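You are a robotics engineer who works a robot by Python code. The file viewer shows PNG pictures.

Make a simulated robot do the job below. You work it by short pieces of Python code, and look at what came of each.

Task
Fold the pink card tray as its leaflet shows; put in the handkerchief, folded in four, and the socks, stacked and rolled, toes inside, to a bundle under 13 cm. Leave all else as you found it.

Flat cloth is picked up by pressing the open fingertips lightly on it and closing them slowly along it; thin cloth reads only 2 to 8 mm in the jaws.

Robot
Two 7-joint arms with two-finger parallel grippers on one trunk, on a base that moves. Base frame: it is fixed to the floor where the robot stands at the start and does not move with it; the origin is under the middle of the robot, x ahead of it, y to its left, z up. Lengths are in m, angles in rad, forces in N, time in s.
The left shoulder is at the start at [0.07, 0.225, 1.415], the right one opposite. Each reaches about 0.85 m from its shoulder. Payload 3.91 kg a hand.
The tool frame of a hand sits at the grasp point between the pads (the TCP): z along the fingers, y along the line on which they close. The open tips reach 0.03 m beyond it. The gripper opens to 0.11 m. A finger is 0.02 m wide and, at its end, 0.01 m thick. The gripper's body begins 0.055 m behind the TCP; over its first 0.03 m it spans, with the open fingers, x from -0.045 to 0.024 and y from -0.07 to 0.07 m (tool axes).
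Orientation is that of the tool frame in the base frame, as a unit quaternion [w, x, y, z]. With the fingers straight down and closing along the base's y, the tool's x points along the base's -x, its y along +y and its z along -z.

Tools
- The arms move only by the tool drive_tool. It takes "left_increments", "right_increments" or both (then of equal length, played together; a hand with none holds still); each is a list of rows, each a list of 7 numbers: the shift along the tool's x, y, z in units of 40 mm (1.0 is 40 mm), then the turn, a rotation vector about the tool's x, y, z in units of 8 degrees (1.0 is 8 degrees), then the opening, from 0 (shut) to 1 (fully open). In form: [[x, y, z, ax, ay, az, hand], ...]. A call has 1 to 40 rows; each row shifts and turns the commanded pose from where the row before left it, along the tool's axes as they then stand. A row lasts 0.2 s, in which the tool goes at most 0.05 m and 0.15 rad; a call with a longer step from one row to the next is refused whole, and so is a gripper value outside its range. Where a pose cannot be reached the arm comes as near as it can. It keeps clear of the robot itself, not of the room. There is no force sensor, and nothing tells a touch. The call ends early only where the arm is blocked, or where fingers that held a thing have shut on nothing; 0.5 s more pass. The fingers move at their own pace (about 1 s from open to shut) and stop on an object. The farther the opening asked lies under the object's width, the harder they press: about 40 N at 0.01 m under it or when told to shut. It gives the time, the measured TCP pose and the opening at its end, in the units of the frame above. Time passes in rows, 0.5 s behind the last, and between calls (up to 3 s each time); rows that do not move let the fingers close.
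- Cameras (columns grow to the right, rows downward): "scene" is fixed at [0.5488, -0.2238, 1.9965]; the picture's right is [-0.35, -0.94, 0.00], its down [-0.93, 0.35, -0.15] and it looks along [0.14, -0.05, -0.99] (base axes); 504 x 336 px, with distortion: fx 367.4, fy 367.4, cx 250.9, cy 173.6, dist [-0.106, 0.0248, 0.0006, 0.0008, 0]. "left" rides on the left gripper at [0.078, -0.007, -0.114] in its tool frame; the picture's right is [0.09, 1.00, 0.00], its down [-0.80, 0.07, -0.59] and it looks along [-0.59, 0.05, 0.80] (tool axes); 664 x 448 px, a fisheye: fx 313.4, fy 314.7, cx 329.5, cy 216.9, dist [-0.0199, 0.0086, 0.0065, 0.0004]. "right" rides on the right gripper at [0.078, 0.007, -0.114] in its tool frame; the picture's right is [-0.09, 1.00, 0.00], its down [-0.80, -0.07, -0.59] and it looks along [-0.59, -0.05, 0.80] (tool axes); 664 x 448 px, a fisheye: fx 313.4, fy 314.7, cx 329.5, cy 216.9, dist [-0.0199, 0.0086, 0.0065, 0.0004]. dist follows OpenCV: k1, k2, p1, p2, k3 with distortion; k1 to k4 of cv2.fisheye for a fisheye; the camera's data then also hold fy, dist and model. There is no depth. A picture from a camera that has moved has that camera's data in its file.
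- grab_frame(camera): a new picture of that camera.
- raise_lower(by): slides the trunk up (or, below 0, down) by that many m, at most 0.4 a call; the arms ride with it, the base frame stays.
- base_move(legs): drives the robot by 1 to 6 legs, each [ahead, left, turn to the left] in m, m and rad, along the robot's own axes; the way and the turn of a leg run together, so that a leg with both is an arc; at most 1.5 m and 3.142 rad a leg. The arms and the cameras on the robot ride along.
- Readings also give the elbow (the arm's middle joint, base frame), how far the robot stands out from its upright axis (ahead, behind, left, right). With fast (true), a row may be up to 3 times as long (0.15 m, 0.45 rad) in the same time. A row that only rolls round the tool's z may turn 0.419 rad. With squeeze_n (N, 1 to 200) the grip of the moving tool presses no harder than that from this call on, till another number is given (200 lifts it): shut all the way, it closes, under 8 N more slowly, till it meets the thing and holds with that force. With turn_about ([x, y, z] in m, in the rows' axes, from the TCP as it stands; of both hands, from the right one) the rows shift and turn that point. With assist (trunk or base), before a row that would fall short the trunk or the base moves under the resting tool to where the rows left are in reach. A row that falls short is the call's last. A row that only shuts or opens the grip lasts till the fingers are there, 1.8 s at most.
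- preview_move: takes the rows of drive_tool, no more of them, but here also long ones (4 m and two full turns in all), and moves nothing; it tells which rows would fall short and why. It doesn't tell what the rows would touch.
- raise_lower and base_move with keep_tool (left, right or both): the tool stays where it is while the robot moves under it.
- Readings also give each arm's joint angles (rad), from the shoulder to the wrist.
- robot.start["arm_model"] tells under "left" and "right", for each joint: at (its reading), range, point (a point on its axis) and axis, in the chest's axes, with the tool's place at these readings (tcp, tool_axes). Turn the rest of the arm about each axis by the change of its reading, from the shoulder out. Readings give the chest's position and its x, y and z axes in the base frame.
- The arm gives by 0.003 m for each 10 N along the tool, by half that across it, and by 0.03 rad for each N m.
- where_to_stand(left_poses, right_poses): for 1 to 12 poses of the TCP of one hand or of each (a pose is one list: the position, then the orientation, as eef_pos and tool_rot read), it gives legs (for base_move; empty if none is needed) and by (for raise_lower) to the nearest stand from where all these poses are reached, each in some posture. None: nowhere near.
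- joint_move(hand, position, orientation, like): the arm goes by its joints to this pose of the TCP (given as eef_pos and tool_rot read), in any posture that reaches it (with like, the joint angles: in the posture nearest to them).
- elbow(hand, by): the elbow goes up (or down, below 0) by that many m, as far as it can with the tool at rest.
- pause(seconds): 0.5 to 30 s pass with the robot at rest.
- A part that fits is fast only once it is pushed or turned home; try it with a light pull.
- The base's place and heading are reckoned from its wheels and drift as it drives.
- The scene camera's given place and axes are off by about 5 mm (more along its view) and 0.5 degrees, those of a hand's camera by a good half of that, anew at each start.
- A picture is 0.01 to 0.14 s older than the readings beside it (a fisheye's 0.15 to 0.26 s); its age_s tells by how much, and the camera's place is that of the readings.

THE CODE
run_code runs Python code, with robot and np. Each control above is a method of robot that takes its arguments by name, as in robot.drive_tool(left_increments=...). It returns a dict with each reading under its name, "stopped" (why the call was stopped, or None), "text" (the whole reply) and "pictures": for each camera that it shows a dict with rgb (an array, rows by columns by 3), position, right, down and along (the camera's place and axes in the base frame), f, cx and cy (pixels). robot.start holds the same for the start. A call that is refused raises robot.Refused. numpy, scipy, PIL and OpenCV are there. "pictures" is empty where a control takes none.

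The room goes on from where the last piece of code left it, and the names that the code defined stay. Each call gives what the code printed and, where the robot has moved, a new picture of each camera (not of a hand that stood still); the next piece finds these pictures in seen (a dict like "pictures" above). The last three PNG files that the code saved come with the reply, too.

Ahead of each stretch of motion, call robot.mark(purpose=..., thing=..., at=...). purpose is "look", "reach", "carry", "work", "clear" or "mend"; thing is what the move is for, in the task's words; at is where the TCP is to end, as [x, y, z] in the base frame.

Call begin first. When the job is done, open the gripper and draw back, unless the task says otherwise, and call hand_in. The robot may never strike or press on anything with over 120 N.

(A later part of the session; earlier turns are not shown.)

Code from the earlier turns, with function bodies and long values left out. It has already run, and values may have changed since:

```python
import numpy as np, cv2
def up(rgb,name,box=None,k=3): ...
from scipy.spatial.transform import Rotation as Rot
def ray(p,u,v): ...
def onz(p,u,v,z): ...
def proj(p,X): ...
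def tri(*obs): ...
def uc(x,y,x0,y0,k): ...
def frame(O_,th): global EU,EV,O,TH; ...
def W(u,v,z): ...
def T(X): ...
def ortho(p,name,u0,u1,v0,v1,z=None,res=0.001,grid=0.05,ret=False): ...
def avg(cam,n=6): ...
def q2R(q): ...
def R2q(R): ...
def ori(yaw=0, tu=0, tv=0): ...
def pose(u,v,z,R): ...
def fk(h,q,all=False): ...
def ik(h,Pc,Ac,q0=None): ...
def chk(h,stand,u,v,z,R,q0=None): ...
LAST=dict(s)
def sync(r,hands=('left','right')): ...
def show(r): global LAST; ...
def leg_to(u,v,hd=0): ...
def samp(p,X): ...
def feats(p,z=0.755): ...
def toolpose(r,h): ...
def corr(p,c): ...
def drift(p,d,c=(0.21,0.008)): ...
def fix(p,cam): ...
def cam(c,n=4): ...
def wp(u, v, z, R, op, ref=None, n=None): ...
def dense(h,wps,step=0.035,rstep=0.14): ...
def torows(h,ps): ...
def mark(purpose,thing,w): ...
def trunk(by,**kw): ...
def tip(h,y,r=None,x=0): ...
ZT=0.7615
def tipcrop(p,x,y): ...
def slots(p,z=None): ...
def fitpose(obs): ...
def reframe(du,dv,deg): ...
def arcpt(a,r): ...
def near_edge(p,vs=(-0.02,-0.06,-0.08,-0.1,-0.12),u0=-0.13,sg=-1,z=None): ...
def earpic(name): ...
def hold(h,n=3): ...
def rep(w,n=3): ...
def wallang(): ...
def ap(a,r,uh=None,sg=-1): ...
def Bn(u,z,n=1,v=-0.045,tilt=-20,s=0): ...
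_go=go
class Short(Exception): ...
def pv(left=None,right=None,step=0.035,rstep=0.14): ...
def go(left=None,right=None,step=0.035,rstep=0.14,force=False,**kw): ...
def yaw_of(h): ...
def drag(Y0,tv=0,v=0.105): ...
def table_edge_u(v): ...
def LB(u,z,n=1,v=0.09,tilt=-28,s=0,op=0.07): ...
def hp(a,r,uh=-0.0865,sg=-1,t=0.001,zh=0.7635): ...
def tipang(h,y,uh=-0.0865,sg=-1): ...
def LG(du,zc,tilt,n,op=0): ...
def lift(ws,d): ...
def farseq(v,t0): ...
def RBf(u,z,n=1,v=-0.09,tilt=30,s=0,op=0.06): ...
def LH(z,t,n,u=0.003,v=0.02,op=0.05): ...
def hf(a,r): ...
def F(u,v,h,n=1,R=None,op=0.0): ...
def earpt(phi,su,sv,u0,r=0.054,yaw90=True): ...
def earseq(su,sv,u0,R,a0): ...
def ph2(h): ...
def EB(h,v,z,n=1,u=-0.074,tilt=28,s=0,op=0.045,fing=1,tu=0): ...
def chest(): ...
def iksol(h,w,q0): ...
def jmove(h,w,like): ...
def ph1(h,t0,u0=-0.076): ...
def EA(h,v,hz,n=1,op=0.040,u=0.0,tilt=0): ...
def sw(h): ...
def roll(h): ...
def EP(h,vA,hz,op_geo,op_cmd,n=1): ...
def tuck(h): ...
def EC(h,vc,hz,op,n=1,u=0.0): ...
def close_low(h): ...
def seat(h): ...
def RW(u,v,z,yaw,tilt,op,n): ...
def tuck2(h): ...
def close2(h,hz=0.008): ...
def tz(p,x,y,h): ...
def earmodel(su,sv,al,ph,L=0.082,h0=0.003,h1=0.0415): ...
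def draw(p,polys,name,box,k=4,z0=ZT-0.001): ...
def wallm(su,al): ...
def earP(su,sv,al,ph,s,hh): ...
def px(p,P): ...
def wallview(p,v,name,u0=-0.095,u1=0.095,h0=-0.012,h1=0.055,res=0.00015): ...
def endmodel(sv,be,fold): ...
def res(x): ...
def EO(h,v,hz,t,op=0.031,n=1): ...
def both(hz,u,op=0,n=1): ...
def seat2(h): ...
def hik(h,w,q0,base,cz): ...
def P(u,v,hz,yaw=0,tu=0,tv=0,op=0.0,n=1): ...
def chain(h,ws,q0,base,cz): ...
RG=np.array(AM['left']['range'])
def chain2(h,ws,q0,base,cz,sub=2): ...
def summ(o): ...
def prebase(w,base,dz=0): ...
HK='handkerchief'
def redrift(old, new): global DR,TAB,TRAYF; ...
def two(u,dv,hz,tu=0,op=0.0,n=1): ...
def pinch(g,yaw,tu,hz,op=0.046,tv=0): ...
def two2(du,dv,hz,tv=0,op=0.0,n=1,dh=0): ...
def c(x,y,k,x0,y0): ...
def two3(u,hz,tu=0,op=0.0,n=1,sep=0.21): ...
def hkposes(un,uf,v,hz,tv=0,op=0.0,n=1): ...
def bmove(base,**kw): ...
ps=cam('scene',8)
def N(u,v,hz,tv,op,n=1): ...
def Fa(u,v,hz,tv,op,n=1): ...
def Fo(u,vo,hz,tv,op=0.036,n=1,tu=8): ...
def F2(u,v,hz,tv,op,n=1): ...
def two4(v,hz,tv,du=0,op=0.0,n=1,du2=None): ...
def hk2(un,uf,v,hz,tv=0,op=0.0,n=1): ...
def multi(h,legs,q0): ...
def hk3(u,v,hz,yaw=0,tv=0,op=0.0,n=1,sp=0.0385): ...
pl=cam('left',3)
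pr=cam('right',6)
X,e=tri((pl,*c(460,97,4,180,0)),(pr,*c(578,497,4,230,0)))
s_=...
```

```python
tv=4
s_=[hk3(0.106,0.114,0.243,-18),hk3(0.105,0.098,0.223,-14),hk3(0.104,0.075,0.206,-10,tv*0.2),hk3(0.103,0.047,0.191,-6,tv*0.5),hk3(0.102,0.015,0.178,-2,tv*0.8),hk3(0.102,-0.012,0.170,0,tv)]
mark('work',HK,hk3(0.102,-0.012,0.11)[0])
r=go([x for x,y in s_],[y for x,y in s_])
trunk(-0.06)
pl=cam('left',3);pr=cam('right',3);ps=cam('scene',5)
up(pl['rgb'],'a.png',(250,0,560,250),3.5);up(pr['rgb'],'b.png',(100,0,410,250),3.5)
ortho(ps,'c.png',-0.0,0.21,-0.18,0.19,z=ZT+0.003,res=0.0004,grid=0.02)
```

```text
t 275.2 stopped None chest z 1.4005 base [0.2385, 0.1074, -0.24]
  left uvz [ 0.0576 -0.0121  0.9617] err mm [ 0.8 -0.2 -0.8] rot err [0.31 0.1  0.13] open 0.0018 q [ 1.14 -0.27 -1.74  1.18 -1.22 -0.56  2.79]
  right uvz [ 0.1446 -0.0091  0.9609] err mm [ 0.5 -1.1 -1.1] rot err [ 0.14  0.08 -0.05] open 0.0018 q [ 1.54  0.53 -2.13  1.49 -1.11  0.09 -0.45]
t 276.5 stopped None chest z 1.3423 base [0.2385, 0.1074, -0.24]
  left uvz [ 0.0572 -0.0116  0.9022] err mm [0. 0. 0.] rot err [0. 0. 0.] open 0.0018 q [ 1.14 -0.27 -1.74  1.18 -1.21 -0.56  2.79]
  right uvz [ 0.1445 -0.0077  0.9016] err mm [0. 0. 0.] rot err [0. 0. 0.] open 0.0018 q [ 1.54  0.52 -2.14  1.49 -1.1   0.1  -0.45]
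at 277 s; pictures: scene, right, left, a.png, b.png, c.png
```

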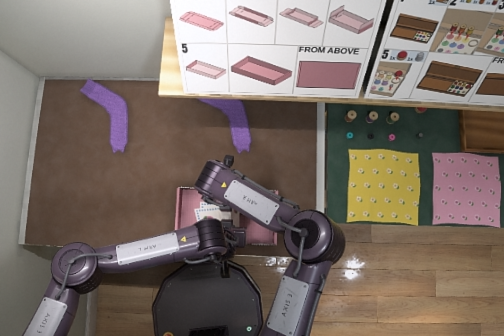

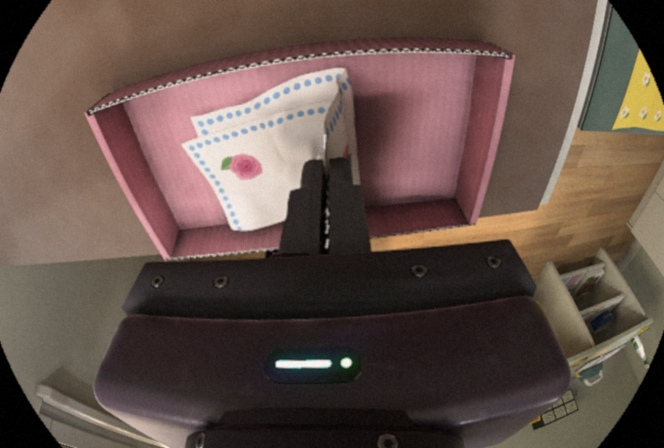

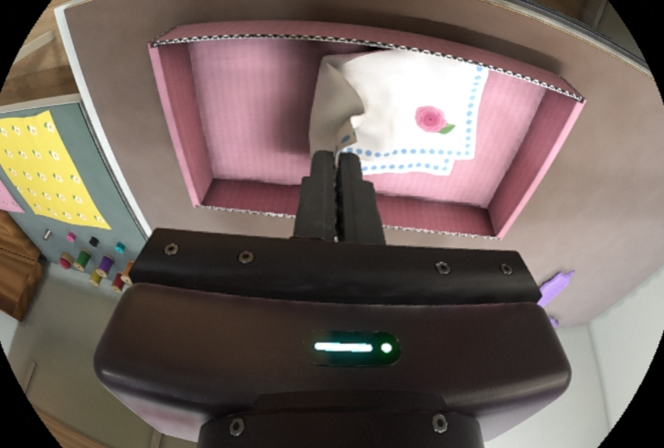

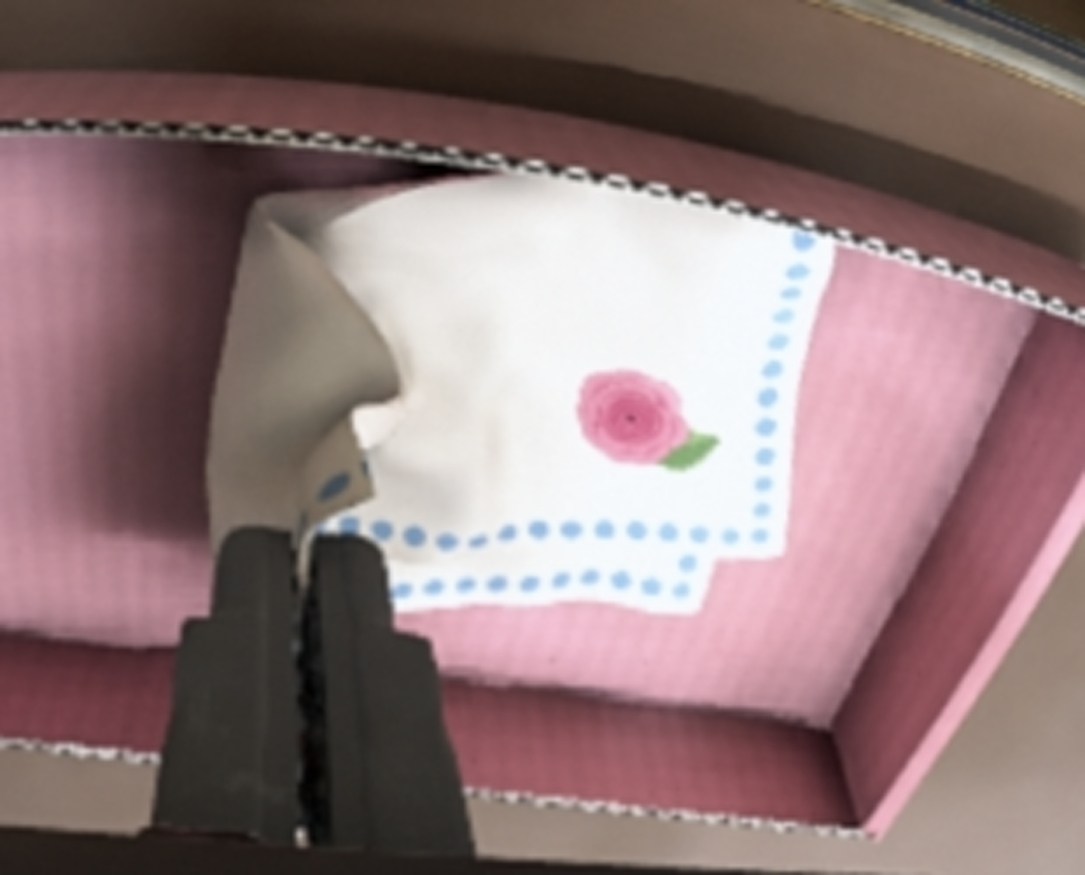

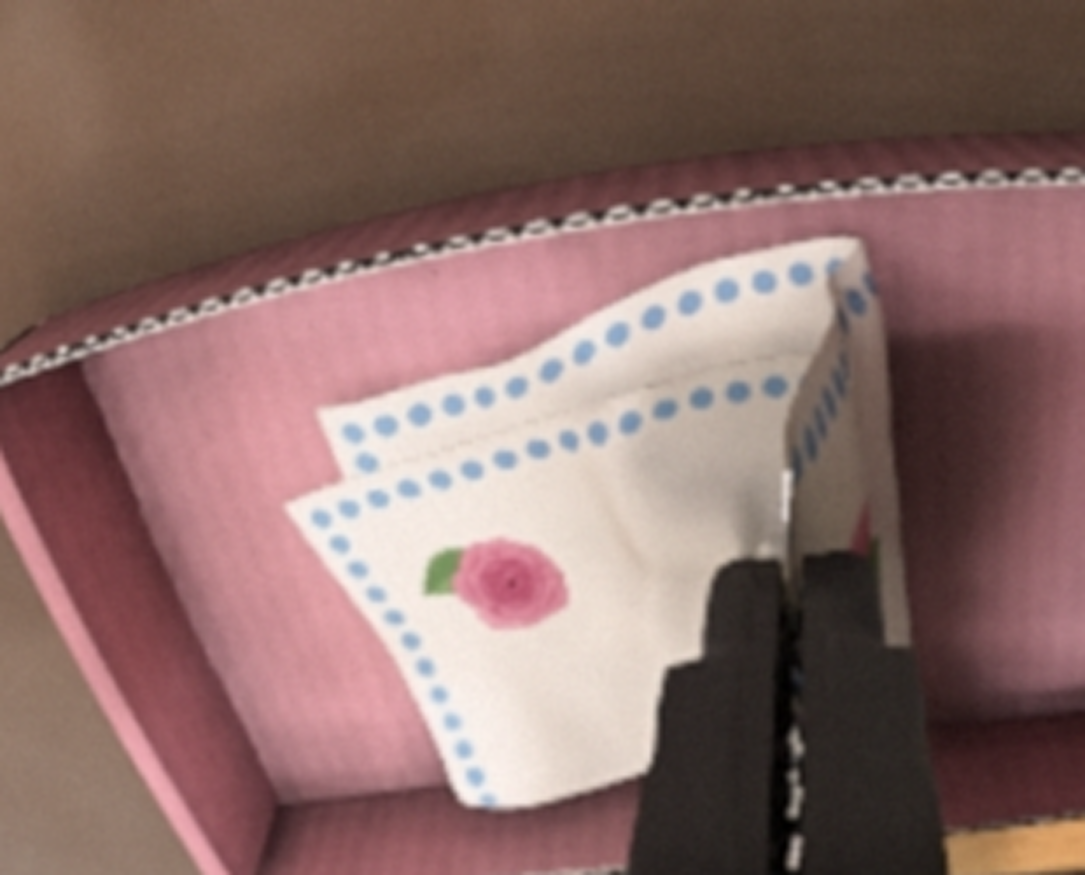

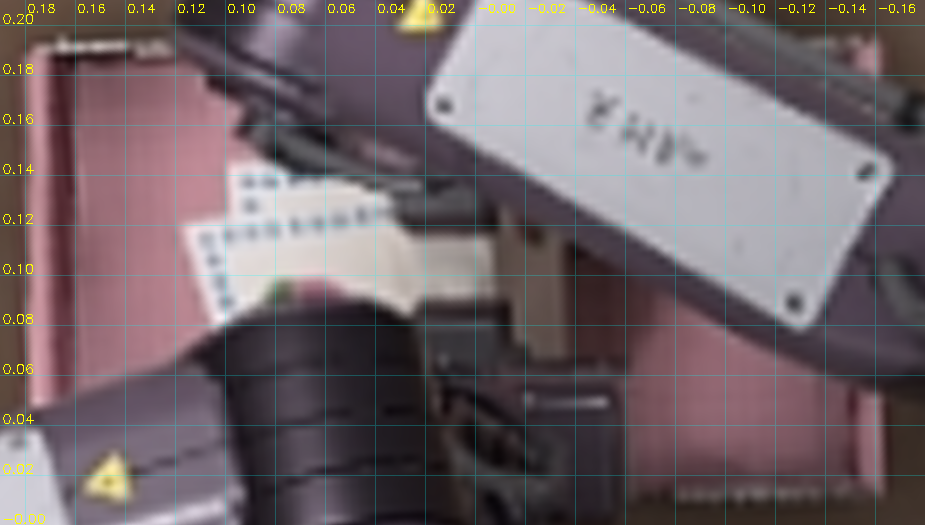

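```python
for nm,p_,xy in[('c1',pr,c(317,410,3.5,100,0)),('c2',pr,c(284,505,3.5,100,0)),('fold end',pr,c(462,803,3.5,100,0)),('c1 L',pl,c(697,611,3.5,250,0)),('c2 L',pl,c(781,556,3.5,250,0))]:
    print(nm,np.round(T(onz(p_,*xy,ZT+0.002))[:2],4),np.round(T(onz(p_,*xy,ZT+0.010))[:2],4))
ret=[hk3(0.100,0.0,0.105,1,7),hk3(0.096,0.02,0.09,2.5,11),hk3(0.092,0.042,0.07,4,15),hk3(0.088,0.062,0.05,5.5,19),hk3(0.085,0.079,0.031,7,22),hk3(0.084,0.089,0.017,7,24)]
print(pv([x for x,y in ret],[y for x,y in ret]))
```

```text
c1 [0.143  0.0982] [0.146  0.0946]
c2 [0.119 0.116] [0.1229 0.1118]
fold end [0.0067 0.0979] [0.0143 0.0943]
c1 L [0.146  0.0998] [0.1396 0.096 ]
c2 L [0.1218 0.1176] [0.1162 0.1131]
(6, 'every row is in reach')
at 277 s; pictures: scene
```

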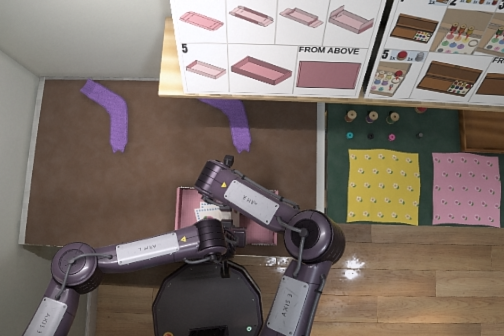

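```python
mark('work',HK,ret[-1][0])
r=go([x for x,y in ret]+[rep(ret[-1][0],2)],[y for x,y in ret]+[rep(ret[-1][1],2)])
pl=cam('left',3);pr=cam('right',3);ps=cam('scene',5)
up(pl['rgb'],'a.png',(120,20,460,260),3.5);up(pr['rgb'],'b.png',(230,20,570,260),3.5)
ortho(ps,'c.png',-0.0,0.21,-0.18,0.19,z=ZT+0.003,res=0.0004,grid=0.02)
```

```text
t 278.4 stopped None chest z 1.3399 base [0.2385, 0.1074, -0.24]
  left uvz [0.0385 0.0945 0.8066] err mm [ 0.1  0.8 -0.4] rot err [-0.05 -0.08  0.08] open 0.0018 q [ 0.97  0.3  -1.9   1.52 -0.47 -0.49  2.38]
  right uvz [0.1238 0.1089 0.8056] err mm [ 0.   0.7 -0.9] rot err [ 0.29 -0.19  0.31] open 0.0018 q [ 1.2  -0.26 -2.35  0.66 -1.28  0.18 -0.5 ]
at 279 s; pictures: scene, right, left, a.png, b.png, c.png
```

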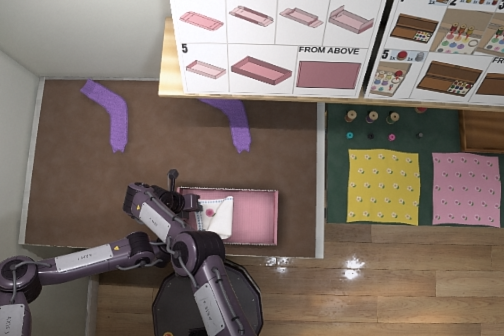

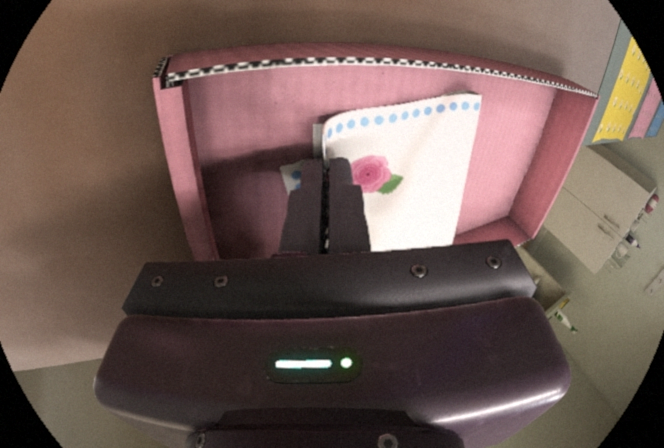

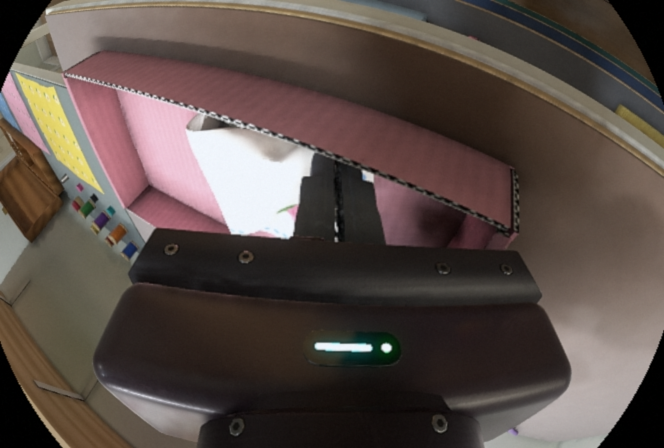

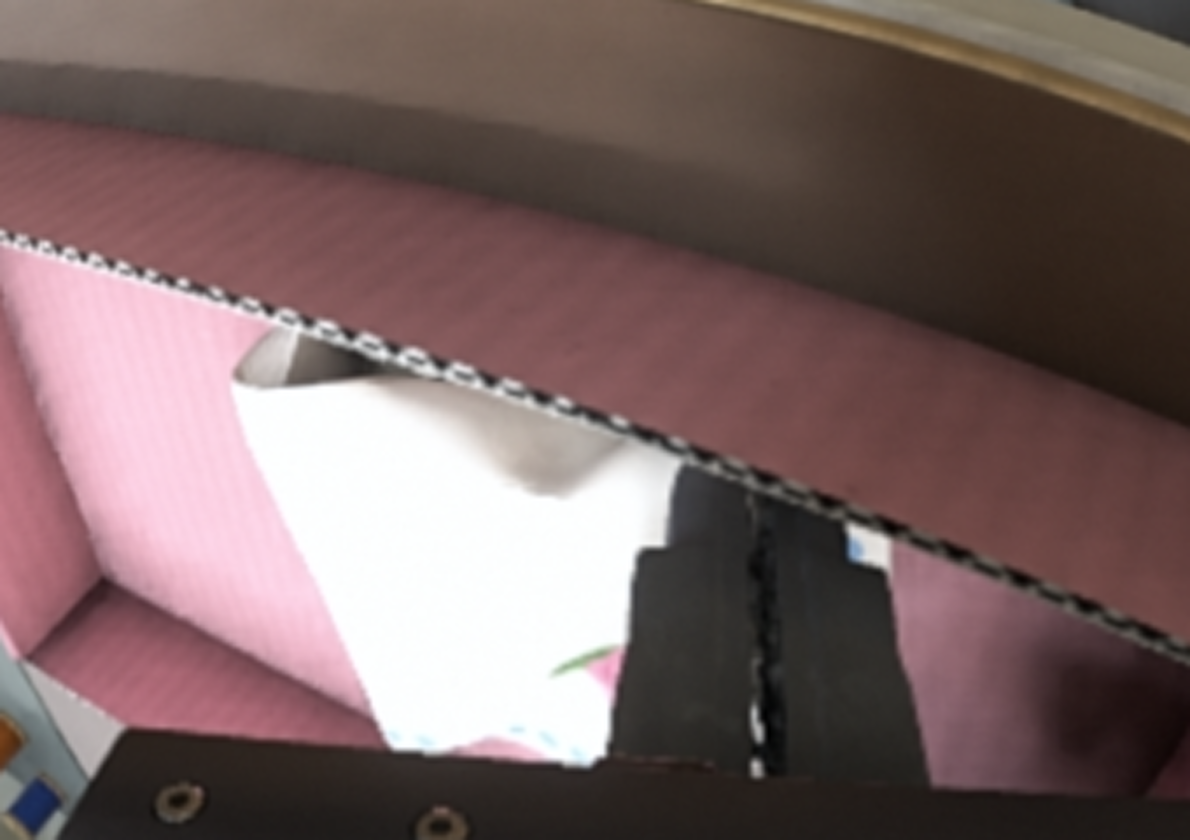

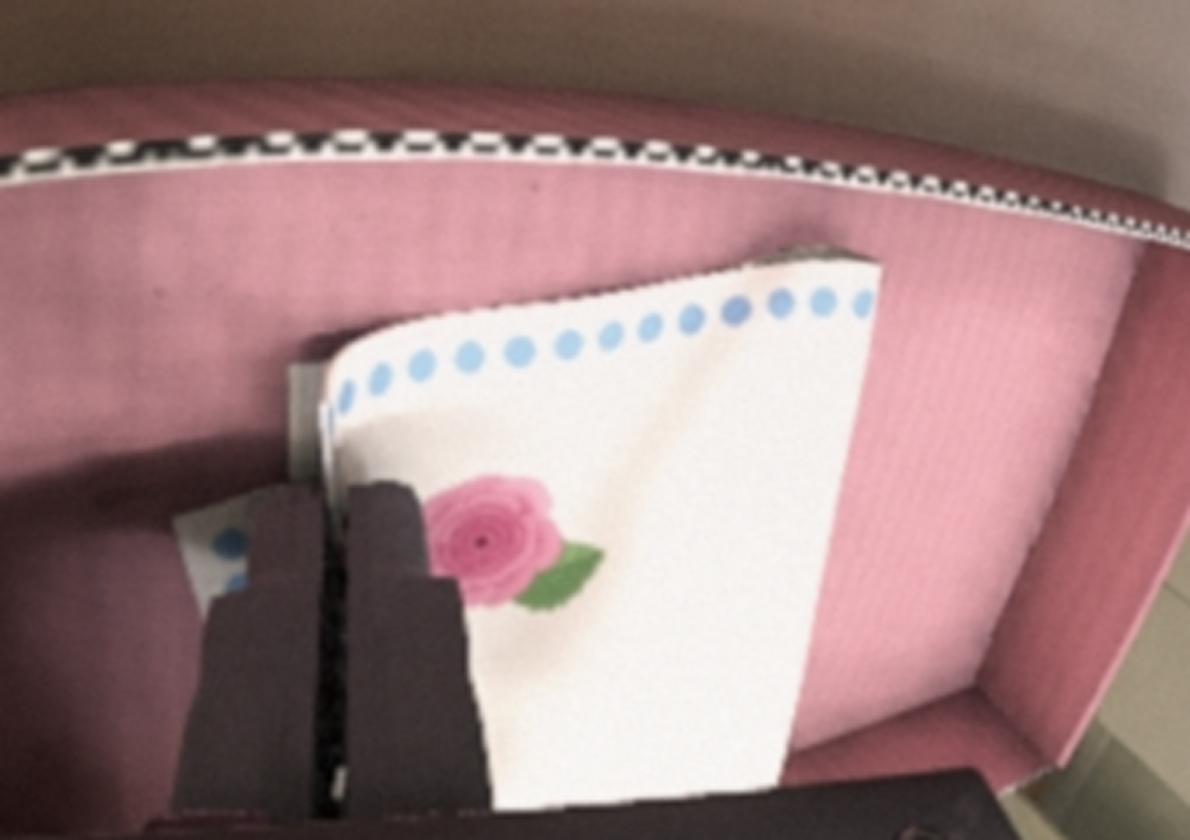

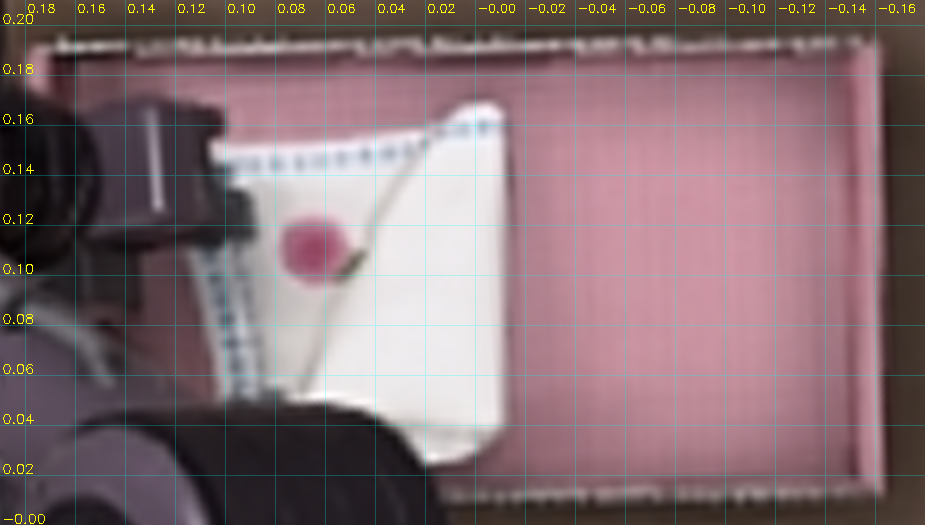

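```python
s_=[hk3(0.084,0.091,0.0135,7,25),hk3(0.084,0.092,0.0145,7,25,op=0.016),hk3(0.084,0.093,0.016,7,25,op=0.016,n=2),hk3(0.084,0.104,0.027,7,23,op=0.018),hk3(0.084,0.114,0.052,7,19,op=0.022),hk3(0.086,0.118,0.085,5,13,op=0.03)]
a=[x for x,y in s_]+[P(0.06,0.16,0.12,-14,-10,4,op=0.04,n=3)];b=[y for x,y in s_]+[P(0.15,0.07,0.12,165,3,2,op=0.04,n=3)]
mark('clear',HK,a[-1])
r=go(a+[rep(a[-1],1)],b+[rep(b[-1],1)])
pl=cam('left',3);pr=cam('right',5);ps=cam('scene',5)
ortho(pr,'a.png',-0.0,0.21,-0.08,0.19,z=ZT+0.005,res=0.0003,grid=0.02)
ortho(pl,'b.png',-0.0,0.21,-0.08,0.19,z=ZT+0.005,res=0.0003,grid=0.02)
```

```text
t 282.0 stopped None chest z 1.3409 base [0.2385, 0.1075, -0.24]
  left uvz [0.0541 0.1623 0.9114] err mm [-0.7  0.3 -0.4] rot err [-0.14 -0.18  0.35] open 0.04 q [ 1.25  0.29 -1.77  1.7  -1.18 -0.49  2.51]
  right uvz [0.1526 0.0713 0.9114] err mm [ 1.1  0.3 -0.8] rot err [-0.01 -0.14  0.26] open 0.0398 q [ 1.47  0.39 -1.98  1.43 -1.16  0.   -0.12]
at 282 s; pictures: scene, right, left, a.png, b.png
```

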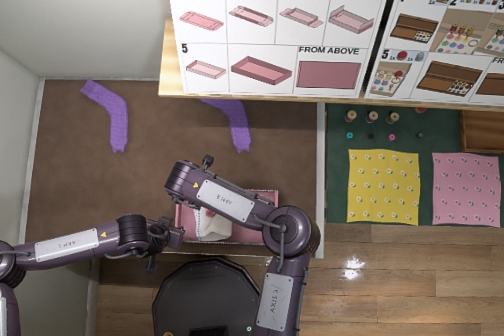

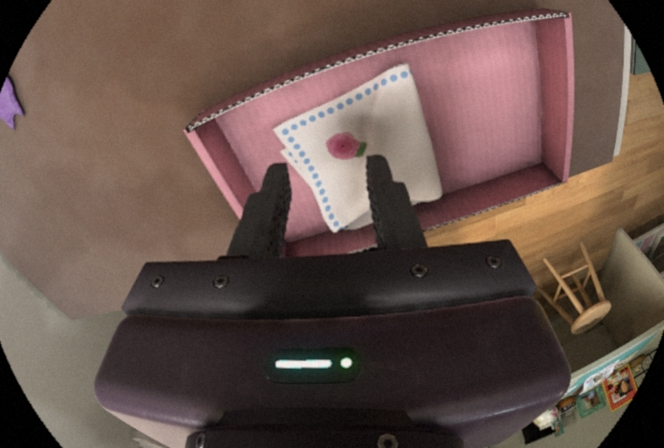

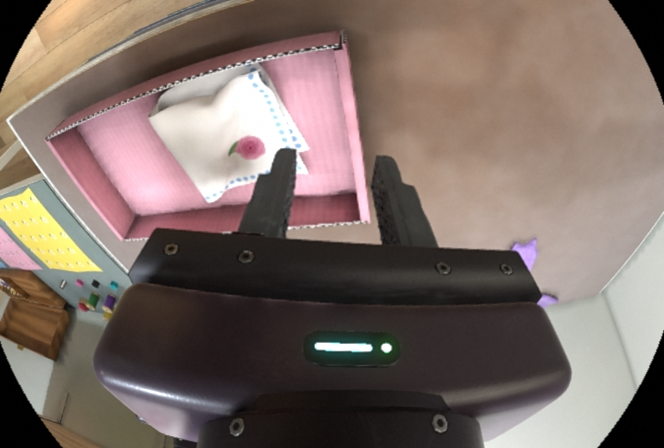

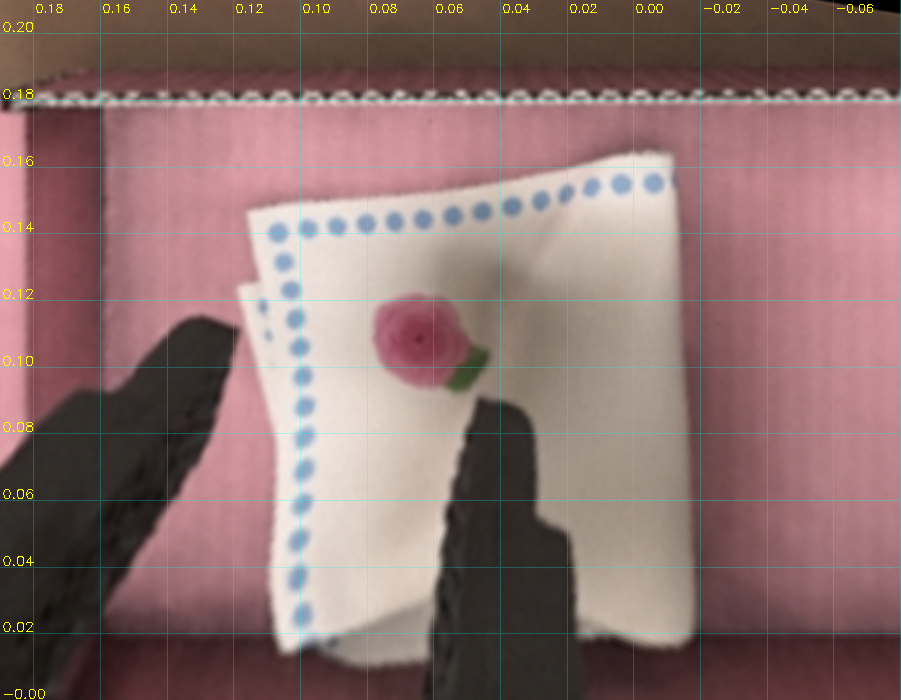

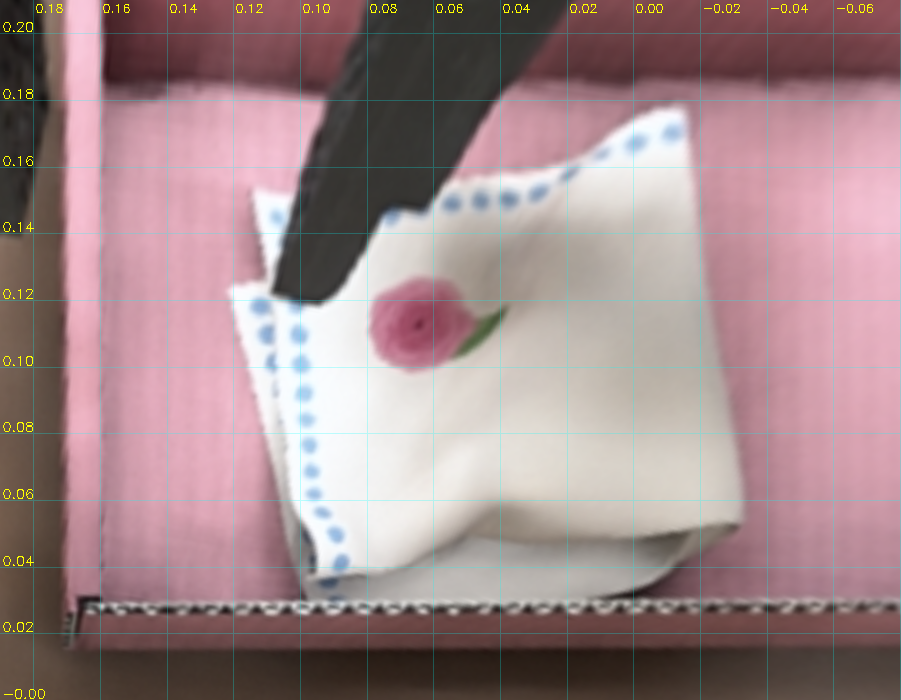

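```python
import inspect
ps=cam('scene',6)
up(ps['rgb'],'s.png',(0,0,504,336),2)
ortho(ps,'a.png',-0.05,0.65,-0.3,0.75,z=ZT,res=0.001,grid=0.05)
```

```text
at 282 s; pictures: s.png, a.png
```

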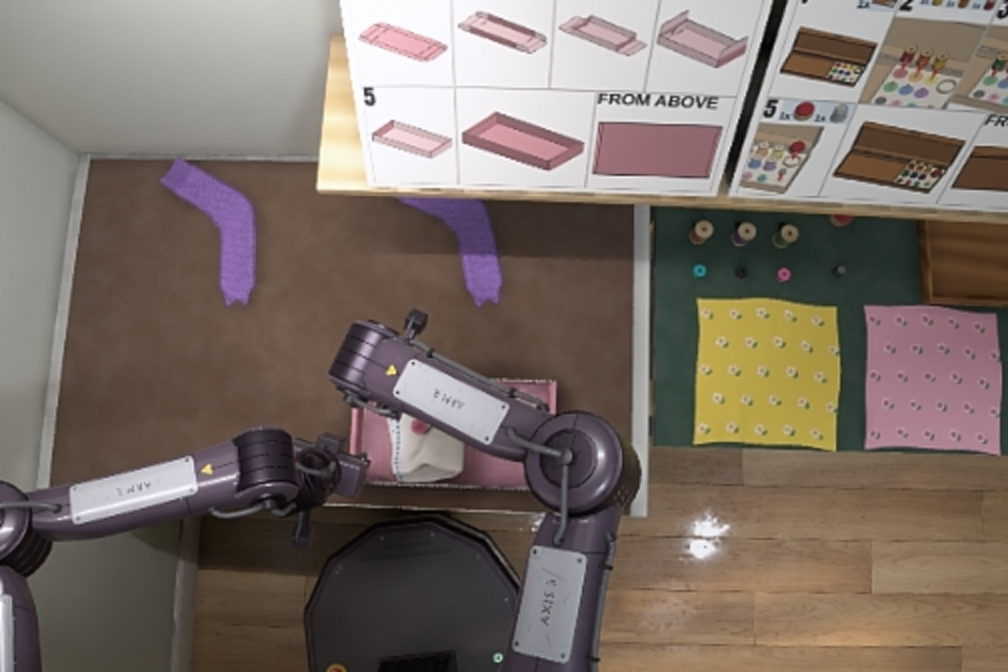

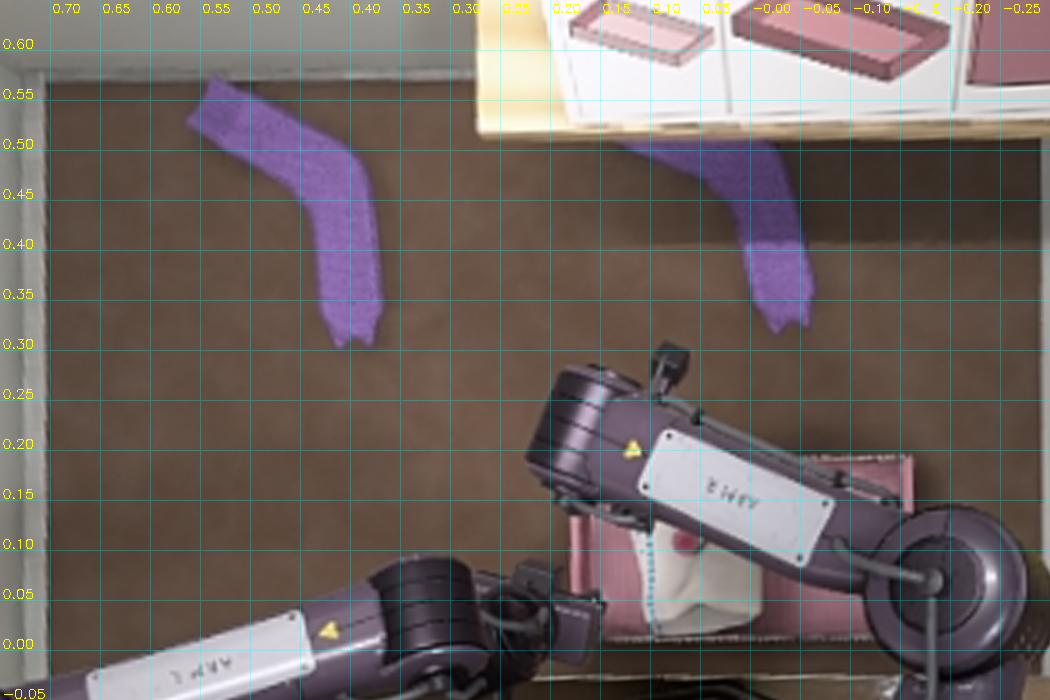

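```python
pl=cam('left',6);pr=cam('right',6)
up(pl['rgb'],'l.png',None,2);up(pr['rgb'],'r.png',None,2)
up(ps['rgb'],'s.png',(60,65,270,165),6)
show(LAST)
```

```text
t 282.0 stopped None chest z 1.3409 base [0.2385, 0.1075, -0.24]
  left uvz [0.0541 0.1623 0.9114] err mm [-0.7  0.3 -0.4] rot err [-0.14 -0.18  0.35] open 0.04 q [ 1.25  0.29 -1.77  1.7  -1.18 -0.49  2.51]
  right uvz [0.1526 0.0713 0.9114] err mm [ 1.1  0.3 -0.8] rot err [-0.01 -0.14  0.26] open 0.0398 q [ 1.47  0.39 -1.98  1.43 -1.16  0.   -0.12]
at 282 s; pictures: l.png, r.png, s.png
```

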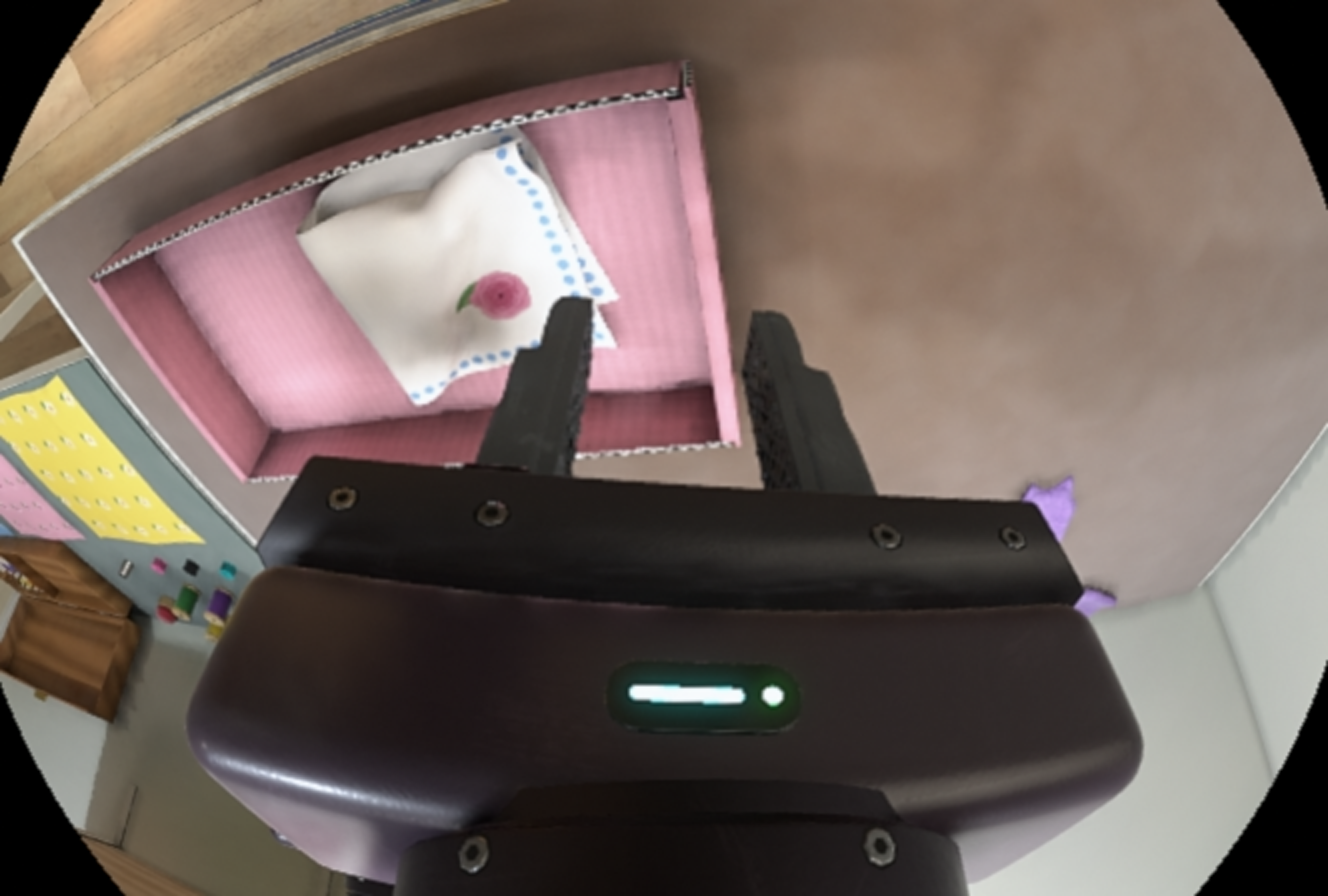

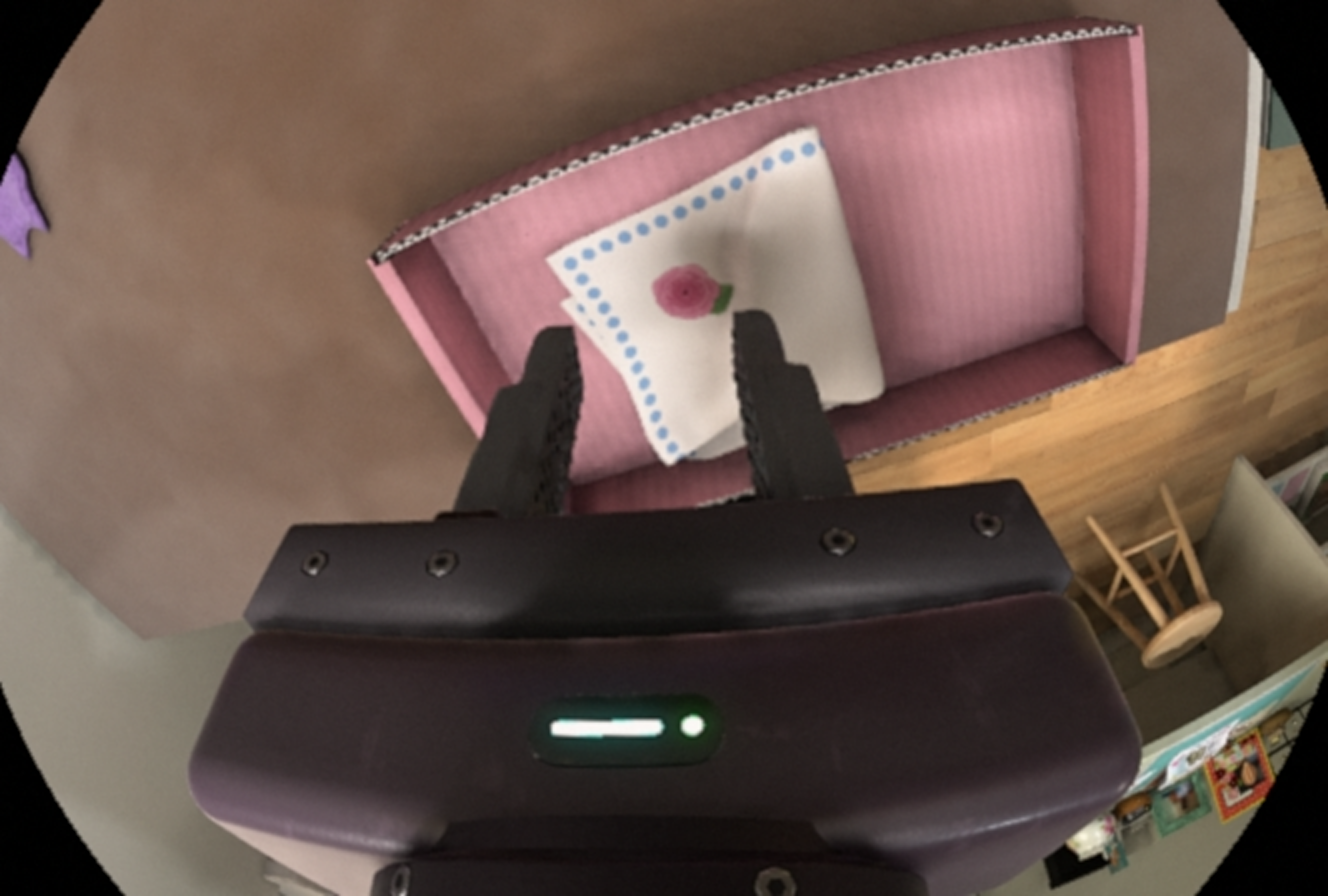

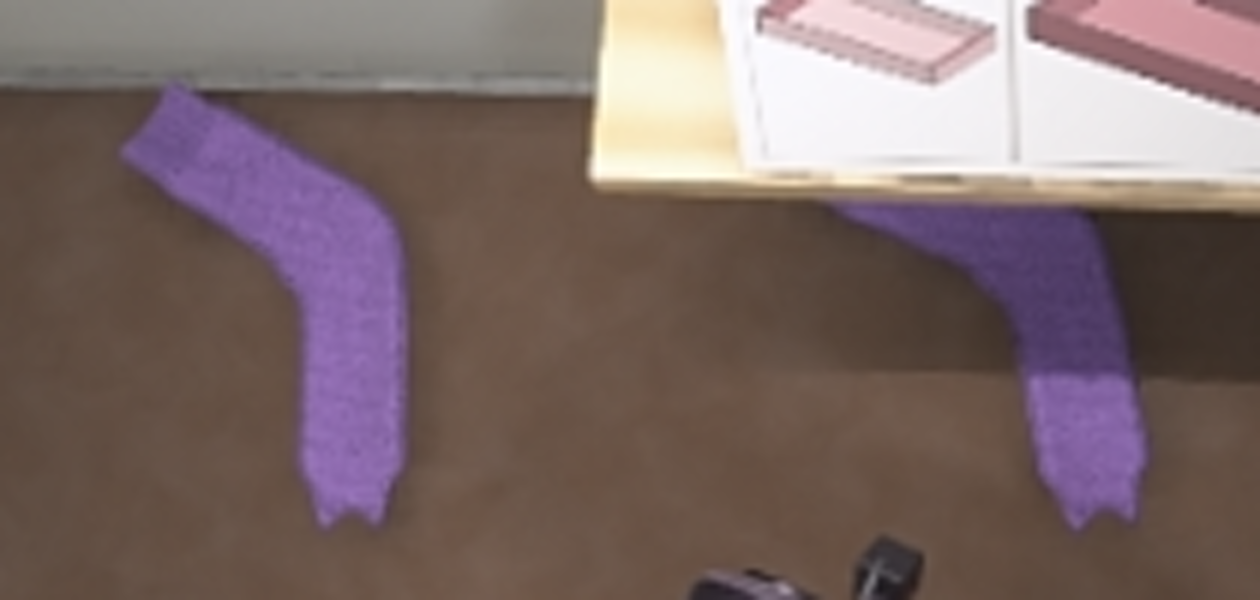

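```python
up(pl['rgb'],'l.png',(490,225,580,320),10);up(pr['rgb'],'r.png',(0,60,60,145),10)
ortho(ps,'a.png',0.25,0.62,0.3,0.62,z=ZT,res=0.0004,grid=0.05)
```

```text
at 282 s; pictures: l.png, r.png, a.png
```

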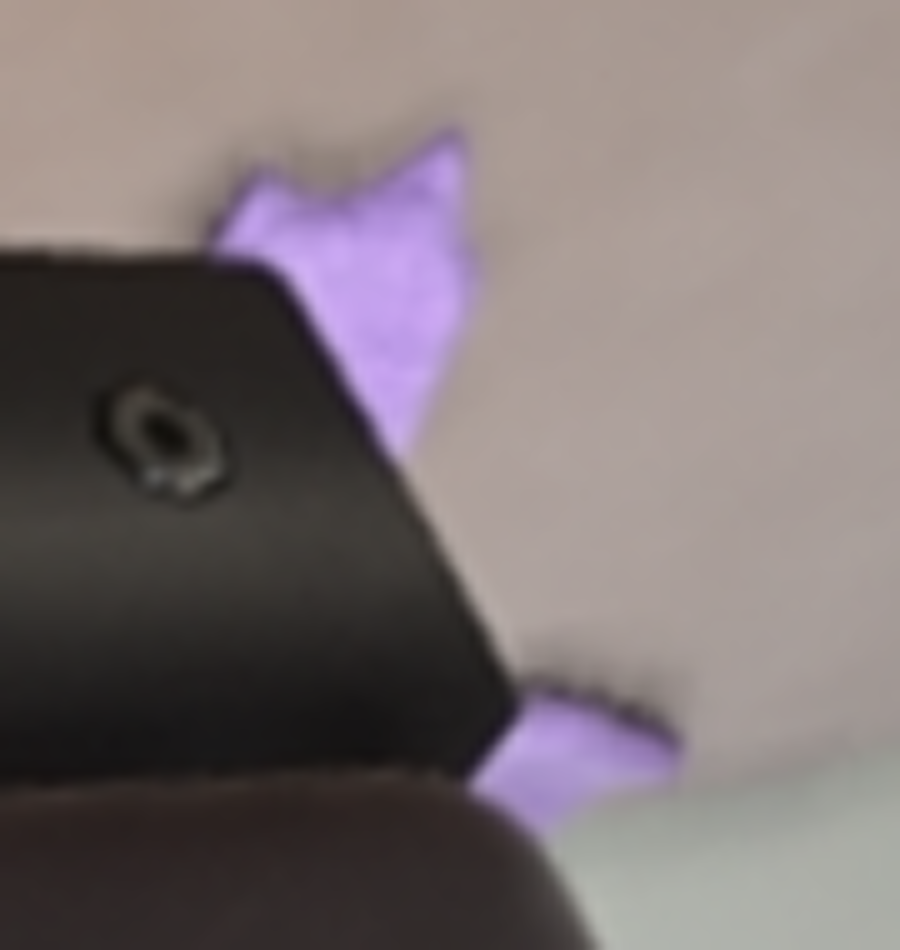

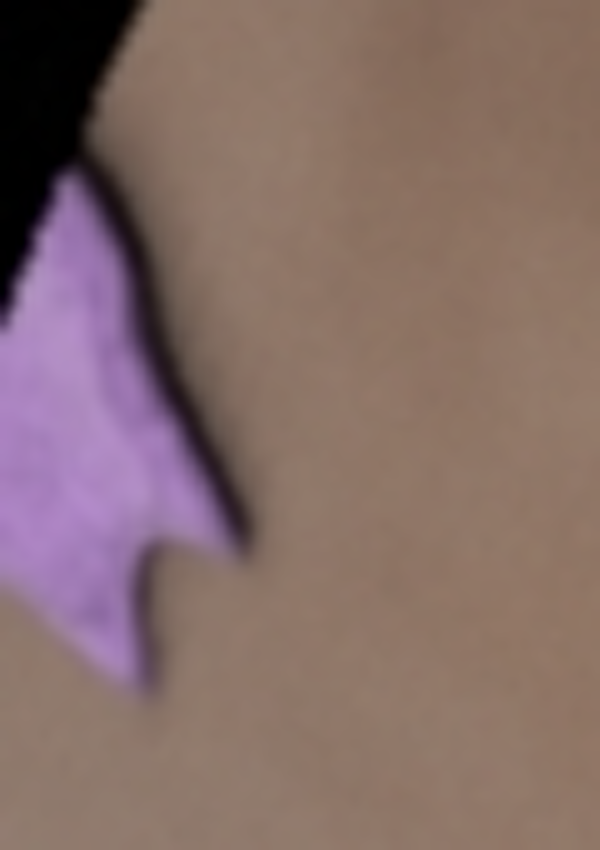

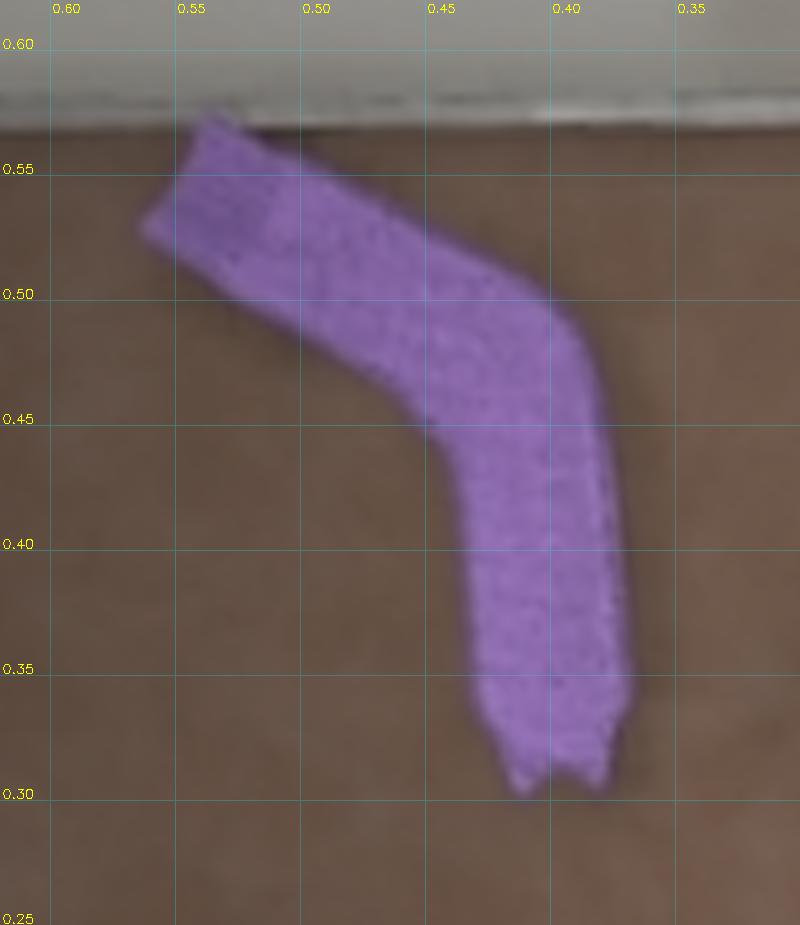

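```python
am=robot.start['arm_model']
print(am['right'])
print(RG)
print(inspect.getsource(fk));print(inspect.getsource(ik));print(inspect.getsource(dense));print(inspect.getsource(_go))
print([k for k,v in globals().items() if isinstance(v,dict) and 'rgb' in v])
for h in('left','right'):
    q=LAST[h+'_joint angles'];x,y,th=LAST['robot x, y, heading'];Rc=Rot.from_rotvec([0,0,th]).as_matrix();C=np.array(LAST['chest position'])
    o=fk(h,q,True)
    print(h,[np.round(T(Rc@p+C),3) for p in o[2]])
print({k:v for k,v in LAST.items() if k not in('pictures','text')})
```

```text
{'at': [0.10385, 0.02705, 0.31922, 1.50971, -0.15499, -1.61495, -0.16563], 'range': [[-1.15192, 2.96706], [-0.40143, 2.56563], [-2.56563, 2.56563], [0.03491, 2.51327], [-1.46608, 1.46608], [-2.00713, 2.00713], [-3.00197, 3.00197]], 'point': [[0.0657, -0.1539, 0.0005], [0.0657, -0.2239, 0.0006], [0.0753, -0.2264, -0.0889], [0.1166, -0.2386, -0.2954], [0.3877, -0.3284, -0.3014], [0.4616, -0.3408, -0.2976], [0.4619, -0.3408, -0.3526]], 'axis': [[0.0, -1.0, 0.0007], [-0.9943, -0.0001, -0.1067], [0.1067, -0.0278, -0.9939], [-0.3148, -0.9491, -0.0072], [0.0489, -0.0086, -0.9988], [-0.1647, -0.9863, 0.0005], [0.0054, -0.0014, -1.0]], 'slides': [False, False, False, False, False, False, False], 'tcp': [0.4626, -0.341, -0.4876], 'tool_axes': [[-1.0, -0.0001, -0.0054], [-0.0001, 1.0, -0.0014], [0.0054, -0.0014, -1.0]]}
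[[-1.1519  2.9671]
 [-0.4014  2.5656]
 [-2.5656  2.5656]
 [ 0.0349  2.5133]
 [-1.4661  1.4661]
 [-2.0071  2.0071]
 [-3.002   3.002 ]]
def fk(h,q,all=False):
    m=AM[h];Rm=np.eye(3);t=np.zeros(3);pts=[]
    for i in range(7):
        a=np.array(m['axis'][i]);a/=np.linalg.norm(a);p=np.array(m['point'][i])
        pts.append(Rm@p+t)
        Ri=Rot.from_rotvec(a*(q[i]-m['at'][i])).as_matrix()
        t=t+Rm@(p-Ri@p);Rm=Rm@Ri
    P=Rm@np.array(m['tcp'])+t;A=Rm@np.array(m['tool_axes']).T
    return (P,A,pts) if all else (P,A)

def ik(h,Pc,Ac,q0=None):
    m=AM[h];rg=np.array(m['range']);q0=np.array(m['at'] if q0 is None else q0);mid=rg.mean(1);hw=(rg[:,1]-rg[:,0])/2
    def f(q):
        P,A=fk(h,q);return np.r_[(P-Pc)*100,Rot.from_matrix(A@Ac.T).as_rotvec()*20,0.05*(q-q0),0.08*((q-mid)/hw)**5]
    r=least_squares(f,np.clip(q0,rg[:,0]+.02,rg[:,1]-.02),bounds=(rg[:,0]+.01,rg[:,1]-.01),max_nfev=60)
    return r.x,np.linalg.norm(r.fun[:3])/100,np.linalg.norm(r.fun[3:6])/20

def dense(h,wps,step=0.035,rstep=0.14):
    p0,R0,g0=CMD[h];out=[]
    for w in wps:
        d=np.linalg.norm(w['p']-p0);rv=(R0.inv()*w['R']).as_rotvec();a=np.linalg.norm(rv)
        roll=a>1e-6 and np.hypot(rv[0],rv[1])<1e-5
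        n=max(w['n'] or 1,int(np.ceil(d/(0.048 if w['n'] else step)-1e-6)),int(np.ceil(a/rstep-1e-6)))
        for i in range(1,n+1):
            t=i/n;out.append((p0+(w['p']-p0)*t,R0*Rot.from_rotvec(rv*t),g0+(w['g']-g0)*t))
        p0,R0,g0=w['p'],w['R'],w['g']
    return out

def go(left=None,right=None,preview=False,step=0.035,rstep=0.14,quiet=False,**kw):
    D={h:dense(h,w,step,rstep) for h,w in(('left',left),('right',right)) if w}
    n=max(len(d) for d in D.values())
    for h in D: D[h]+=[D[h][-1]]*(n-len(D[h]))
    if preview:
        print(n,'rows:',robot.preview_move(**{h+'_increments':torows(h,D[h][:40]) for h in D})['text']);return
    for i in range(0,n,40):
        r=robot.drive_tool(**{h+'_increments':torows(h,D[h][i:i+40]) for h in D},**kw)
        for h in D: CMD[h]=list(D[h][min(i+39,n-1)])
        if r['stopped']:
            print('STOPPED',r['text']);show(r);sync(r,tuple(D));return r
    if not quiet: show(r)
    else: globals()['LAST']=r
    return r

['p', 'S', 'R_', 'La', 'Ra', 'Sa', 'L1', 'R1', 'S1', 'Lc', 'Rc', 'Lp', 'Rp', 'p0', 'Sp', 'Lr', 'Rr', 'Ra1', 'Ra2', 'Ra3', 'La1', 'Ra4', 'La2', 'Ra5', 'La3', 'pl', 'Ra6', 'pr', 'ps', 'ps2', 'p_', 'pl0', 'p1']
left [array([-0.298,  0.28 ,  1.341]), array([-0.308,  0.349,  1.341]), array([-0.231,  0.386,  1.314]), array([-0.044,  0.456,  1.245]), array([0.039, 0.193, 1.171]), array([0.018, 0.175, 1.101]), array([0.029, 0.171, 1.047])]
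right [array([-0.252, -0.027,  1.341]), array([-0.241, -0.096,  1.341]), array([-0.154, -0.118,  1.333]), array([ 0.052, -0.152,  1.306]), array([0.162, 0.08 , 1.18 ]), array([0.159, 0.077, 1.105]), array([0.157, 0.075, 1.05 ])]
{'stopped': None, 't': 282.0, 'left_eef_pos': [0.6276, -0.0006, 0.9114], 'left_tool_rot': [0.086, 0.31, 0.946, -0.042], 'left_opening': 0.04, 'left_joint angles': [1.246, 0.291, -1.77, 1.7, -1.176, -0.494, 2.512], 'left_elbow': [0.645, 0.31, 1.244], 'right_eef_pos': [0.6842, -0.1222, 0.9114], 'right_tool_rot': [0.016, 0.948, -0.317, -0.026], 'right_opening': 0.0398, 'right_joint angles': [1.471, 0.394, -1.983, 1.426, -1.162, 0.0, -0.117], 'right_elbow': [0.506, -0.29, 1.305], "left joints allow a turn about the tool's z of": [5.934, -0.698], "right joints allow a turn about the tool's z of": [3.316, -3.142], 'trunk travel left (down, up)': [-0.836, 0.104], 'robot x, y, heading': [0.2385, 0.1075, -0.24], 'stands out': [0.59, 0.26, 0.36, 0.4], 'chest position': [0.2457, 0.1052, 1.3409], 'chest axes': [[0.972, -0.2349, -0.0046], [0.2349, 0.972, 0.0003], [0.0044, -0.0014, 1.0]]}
at 282 s; pictures: none, as the robot has not moved
```

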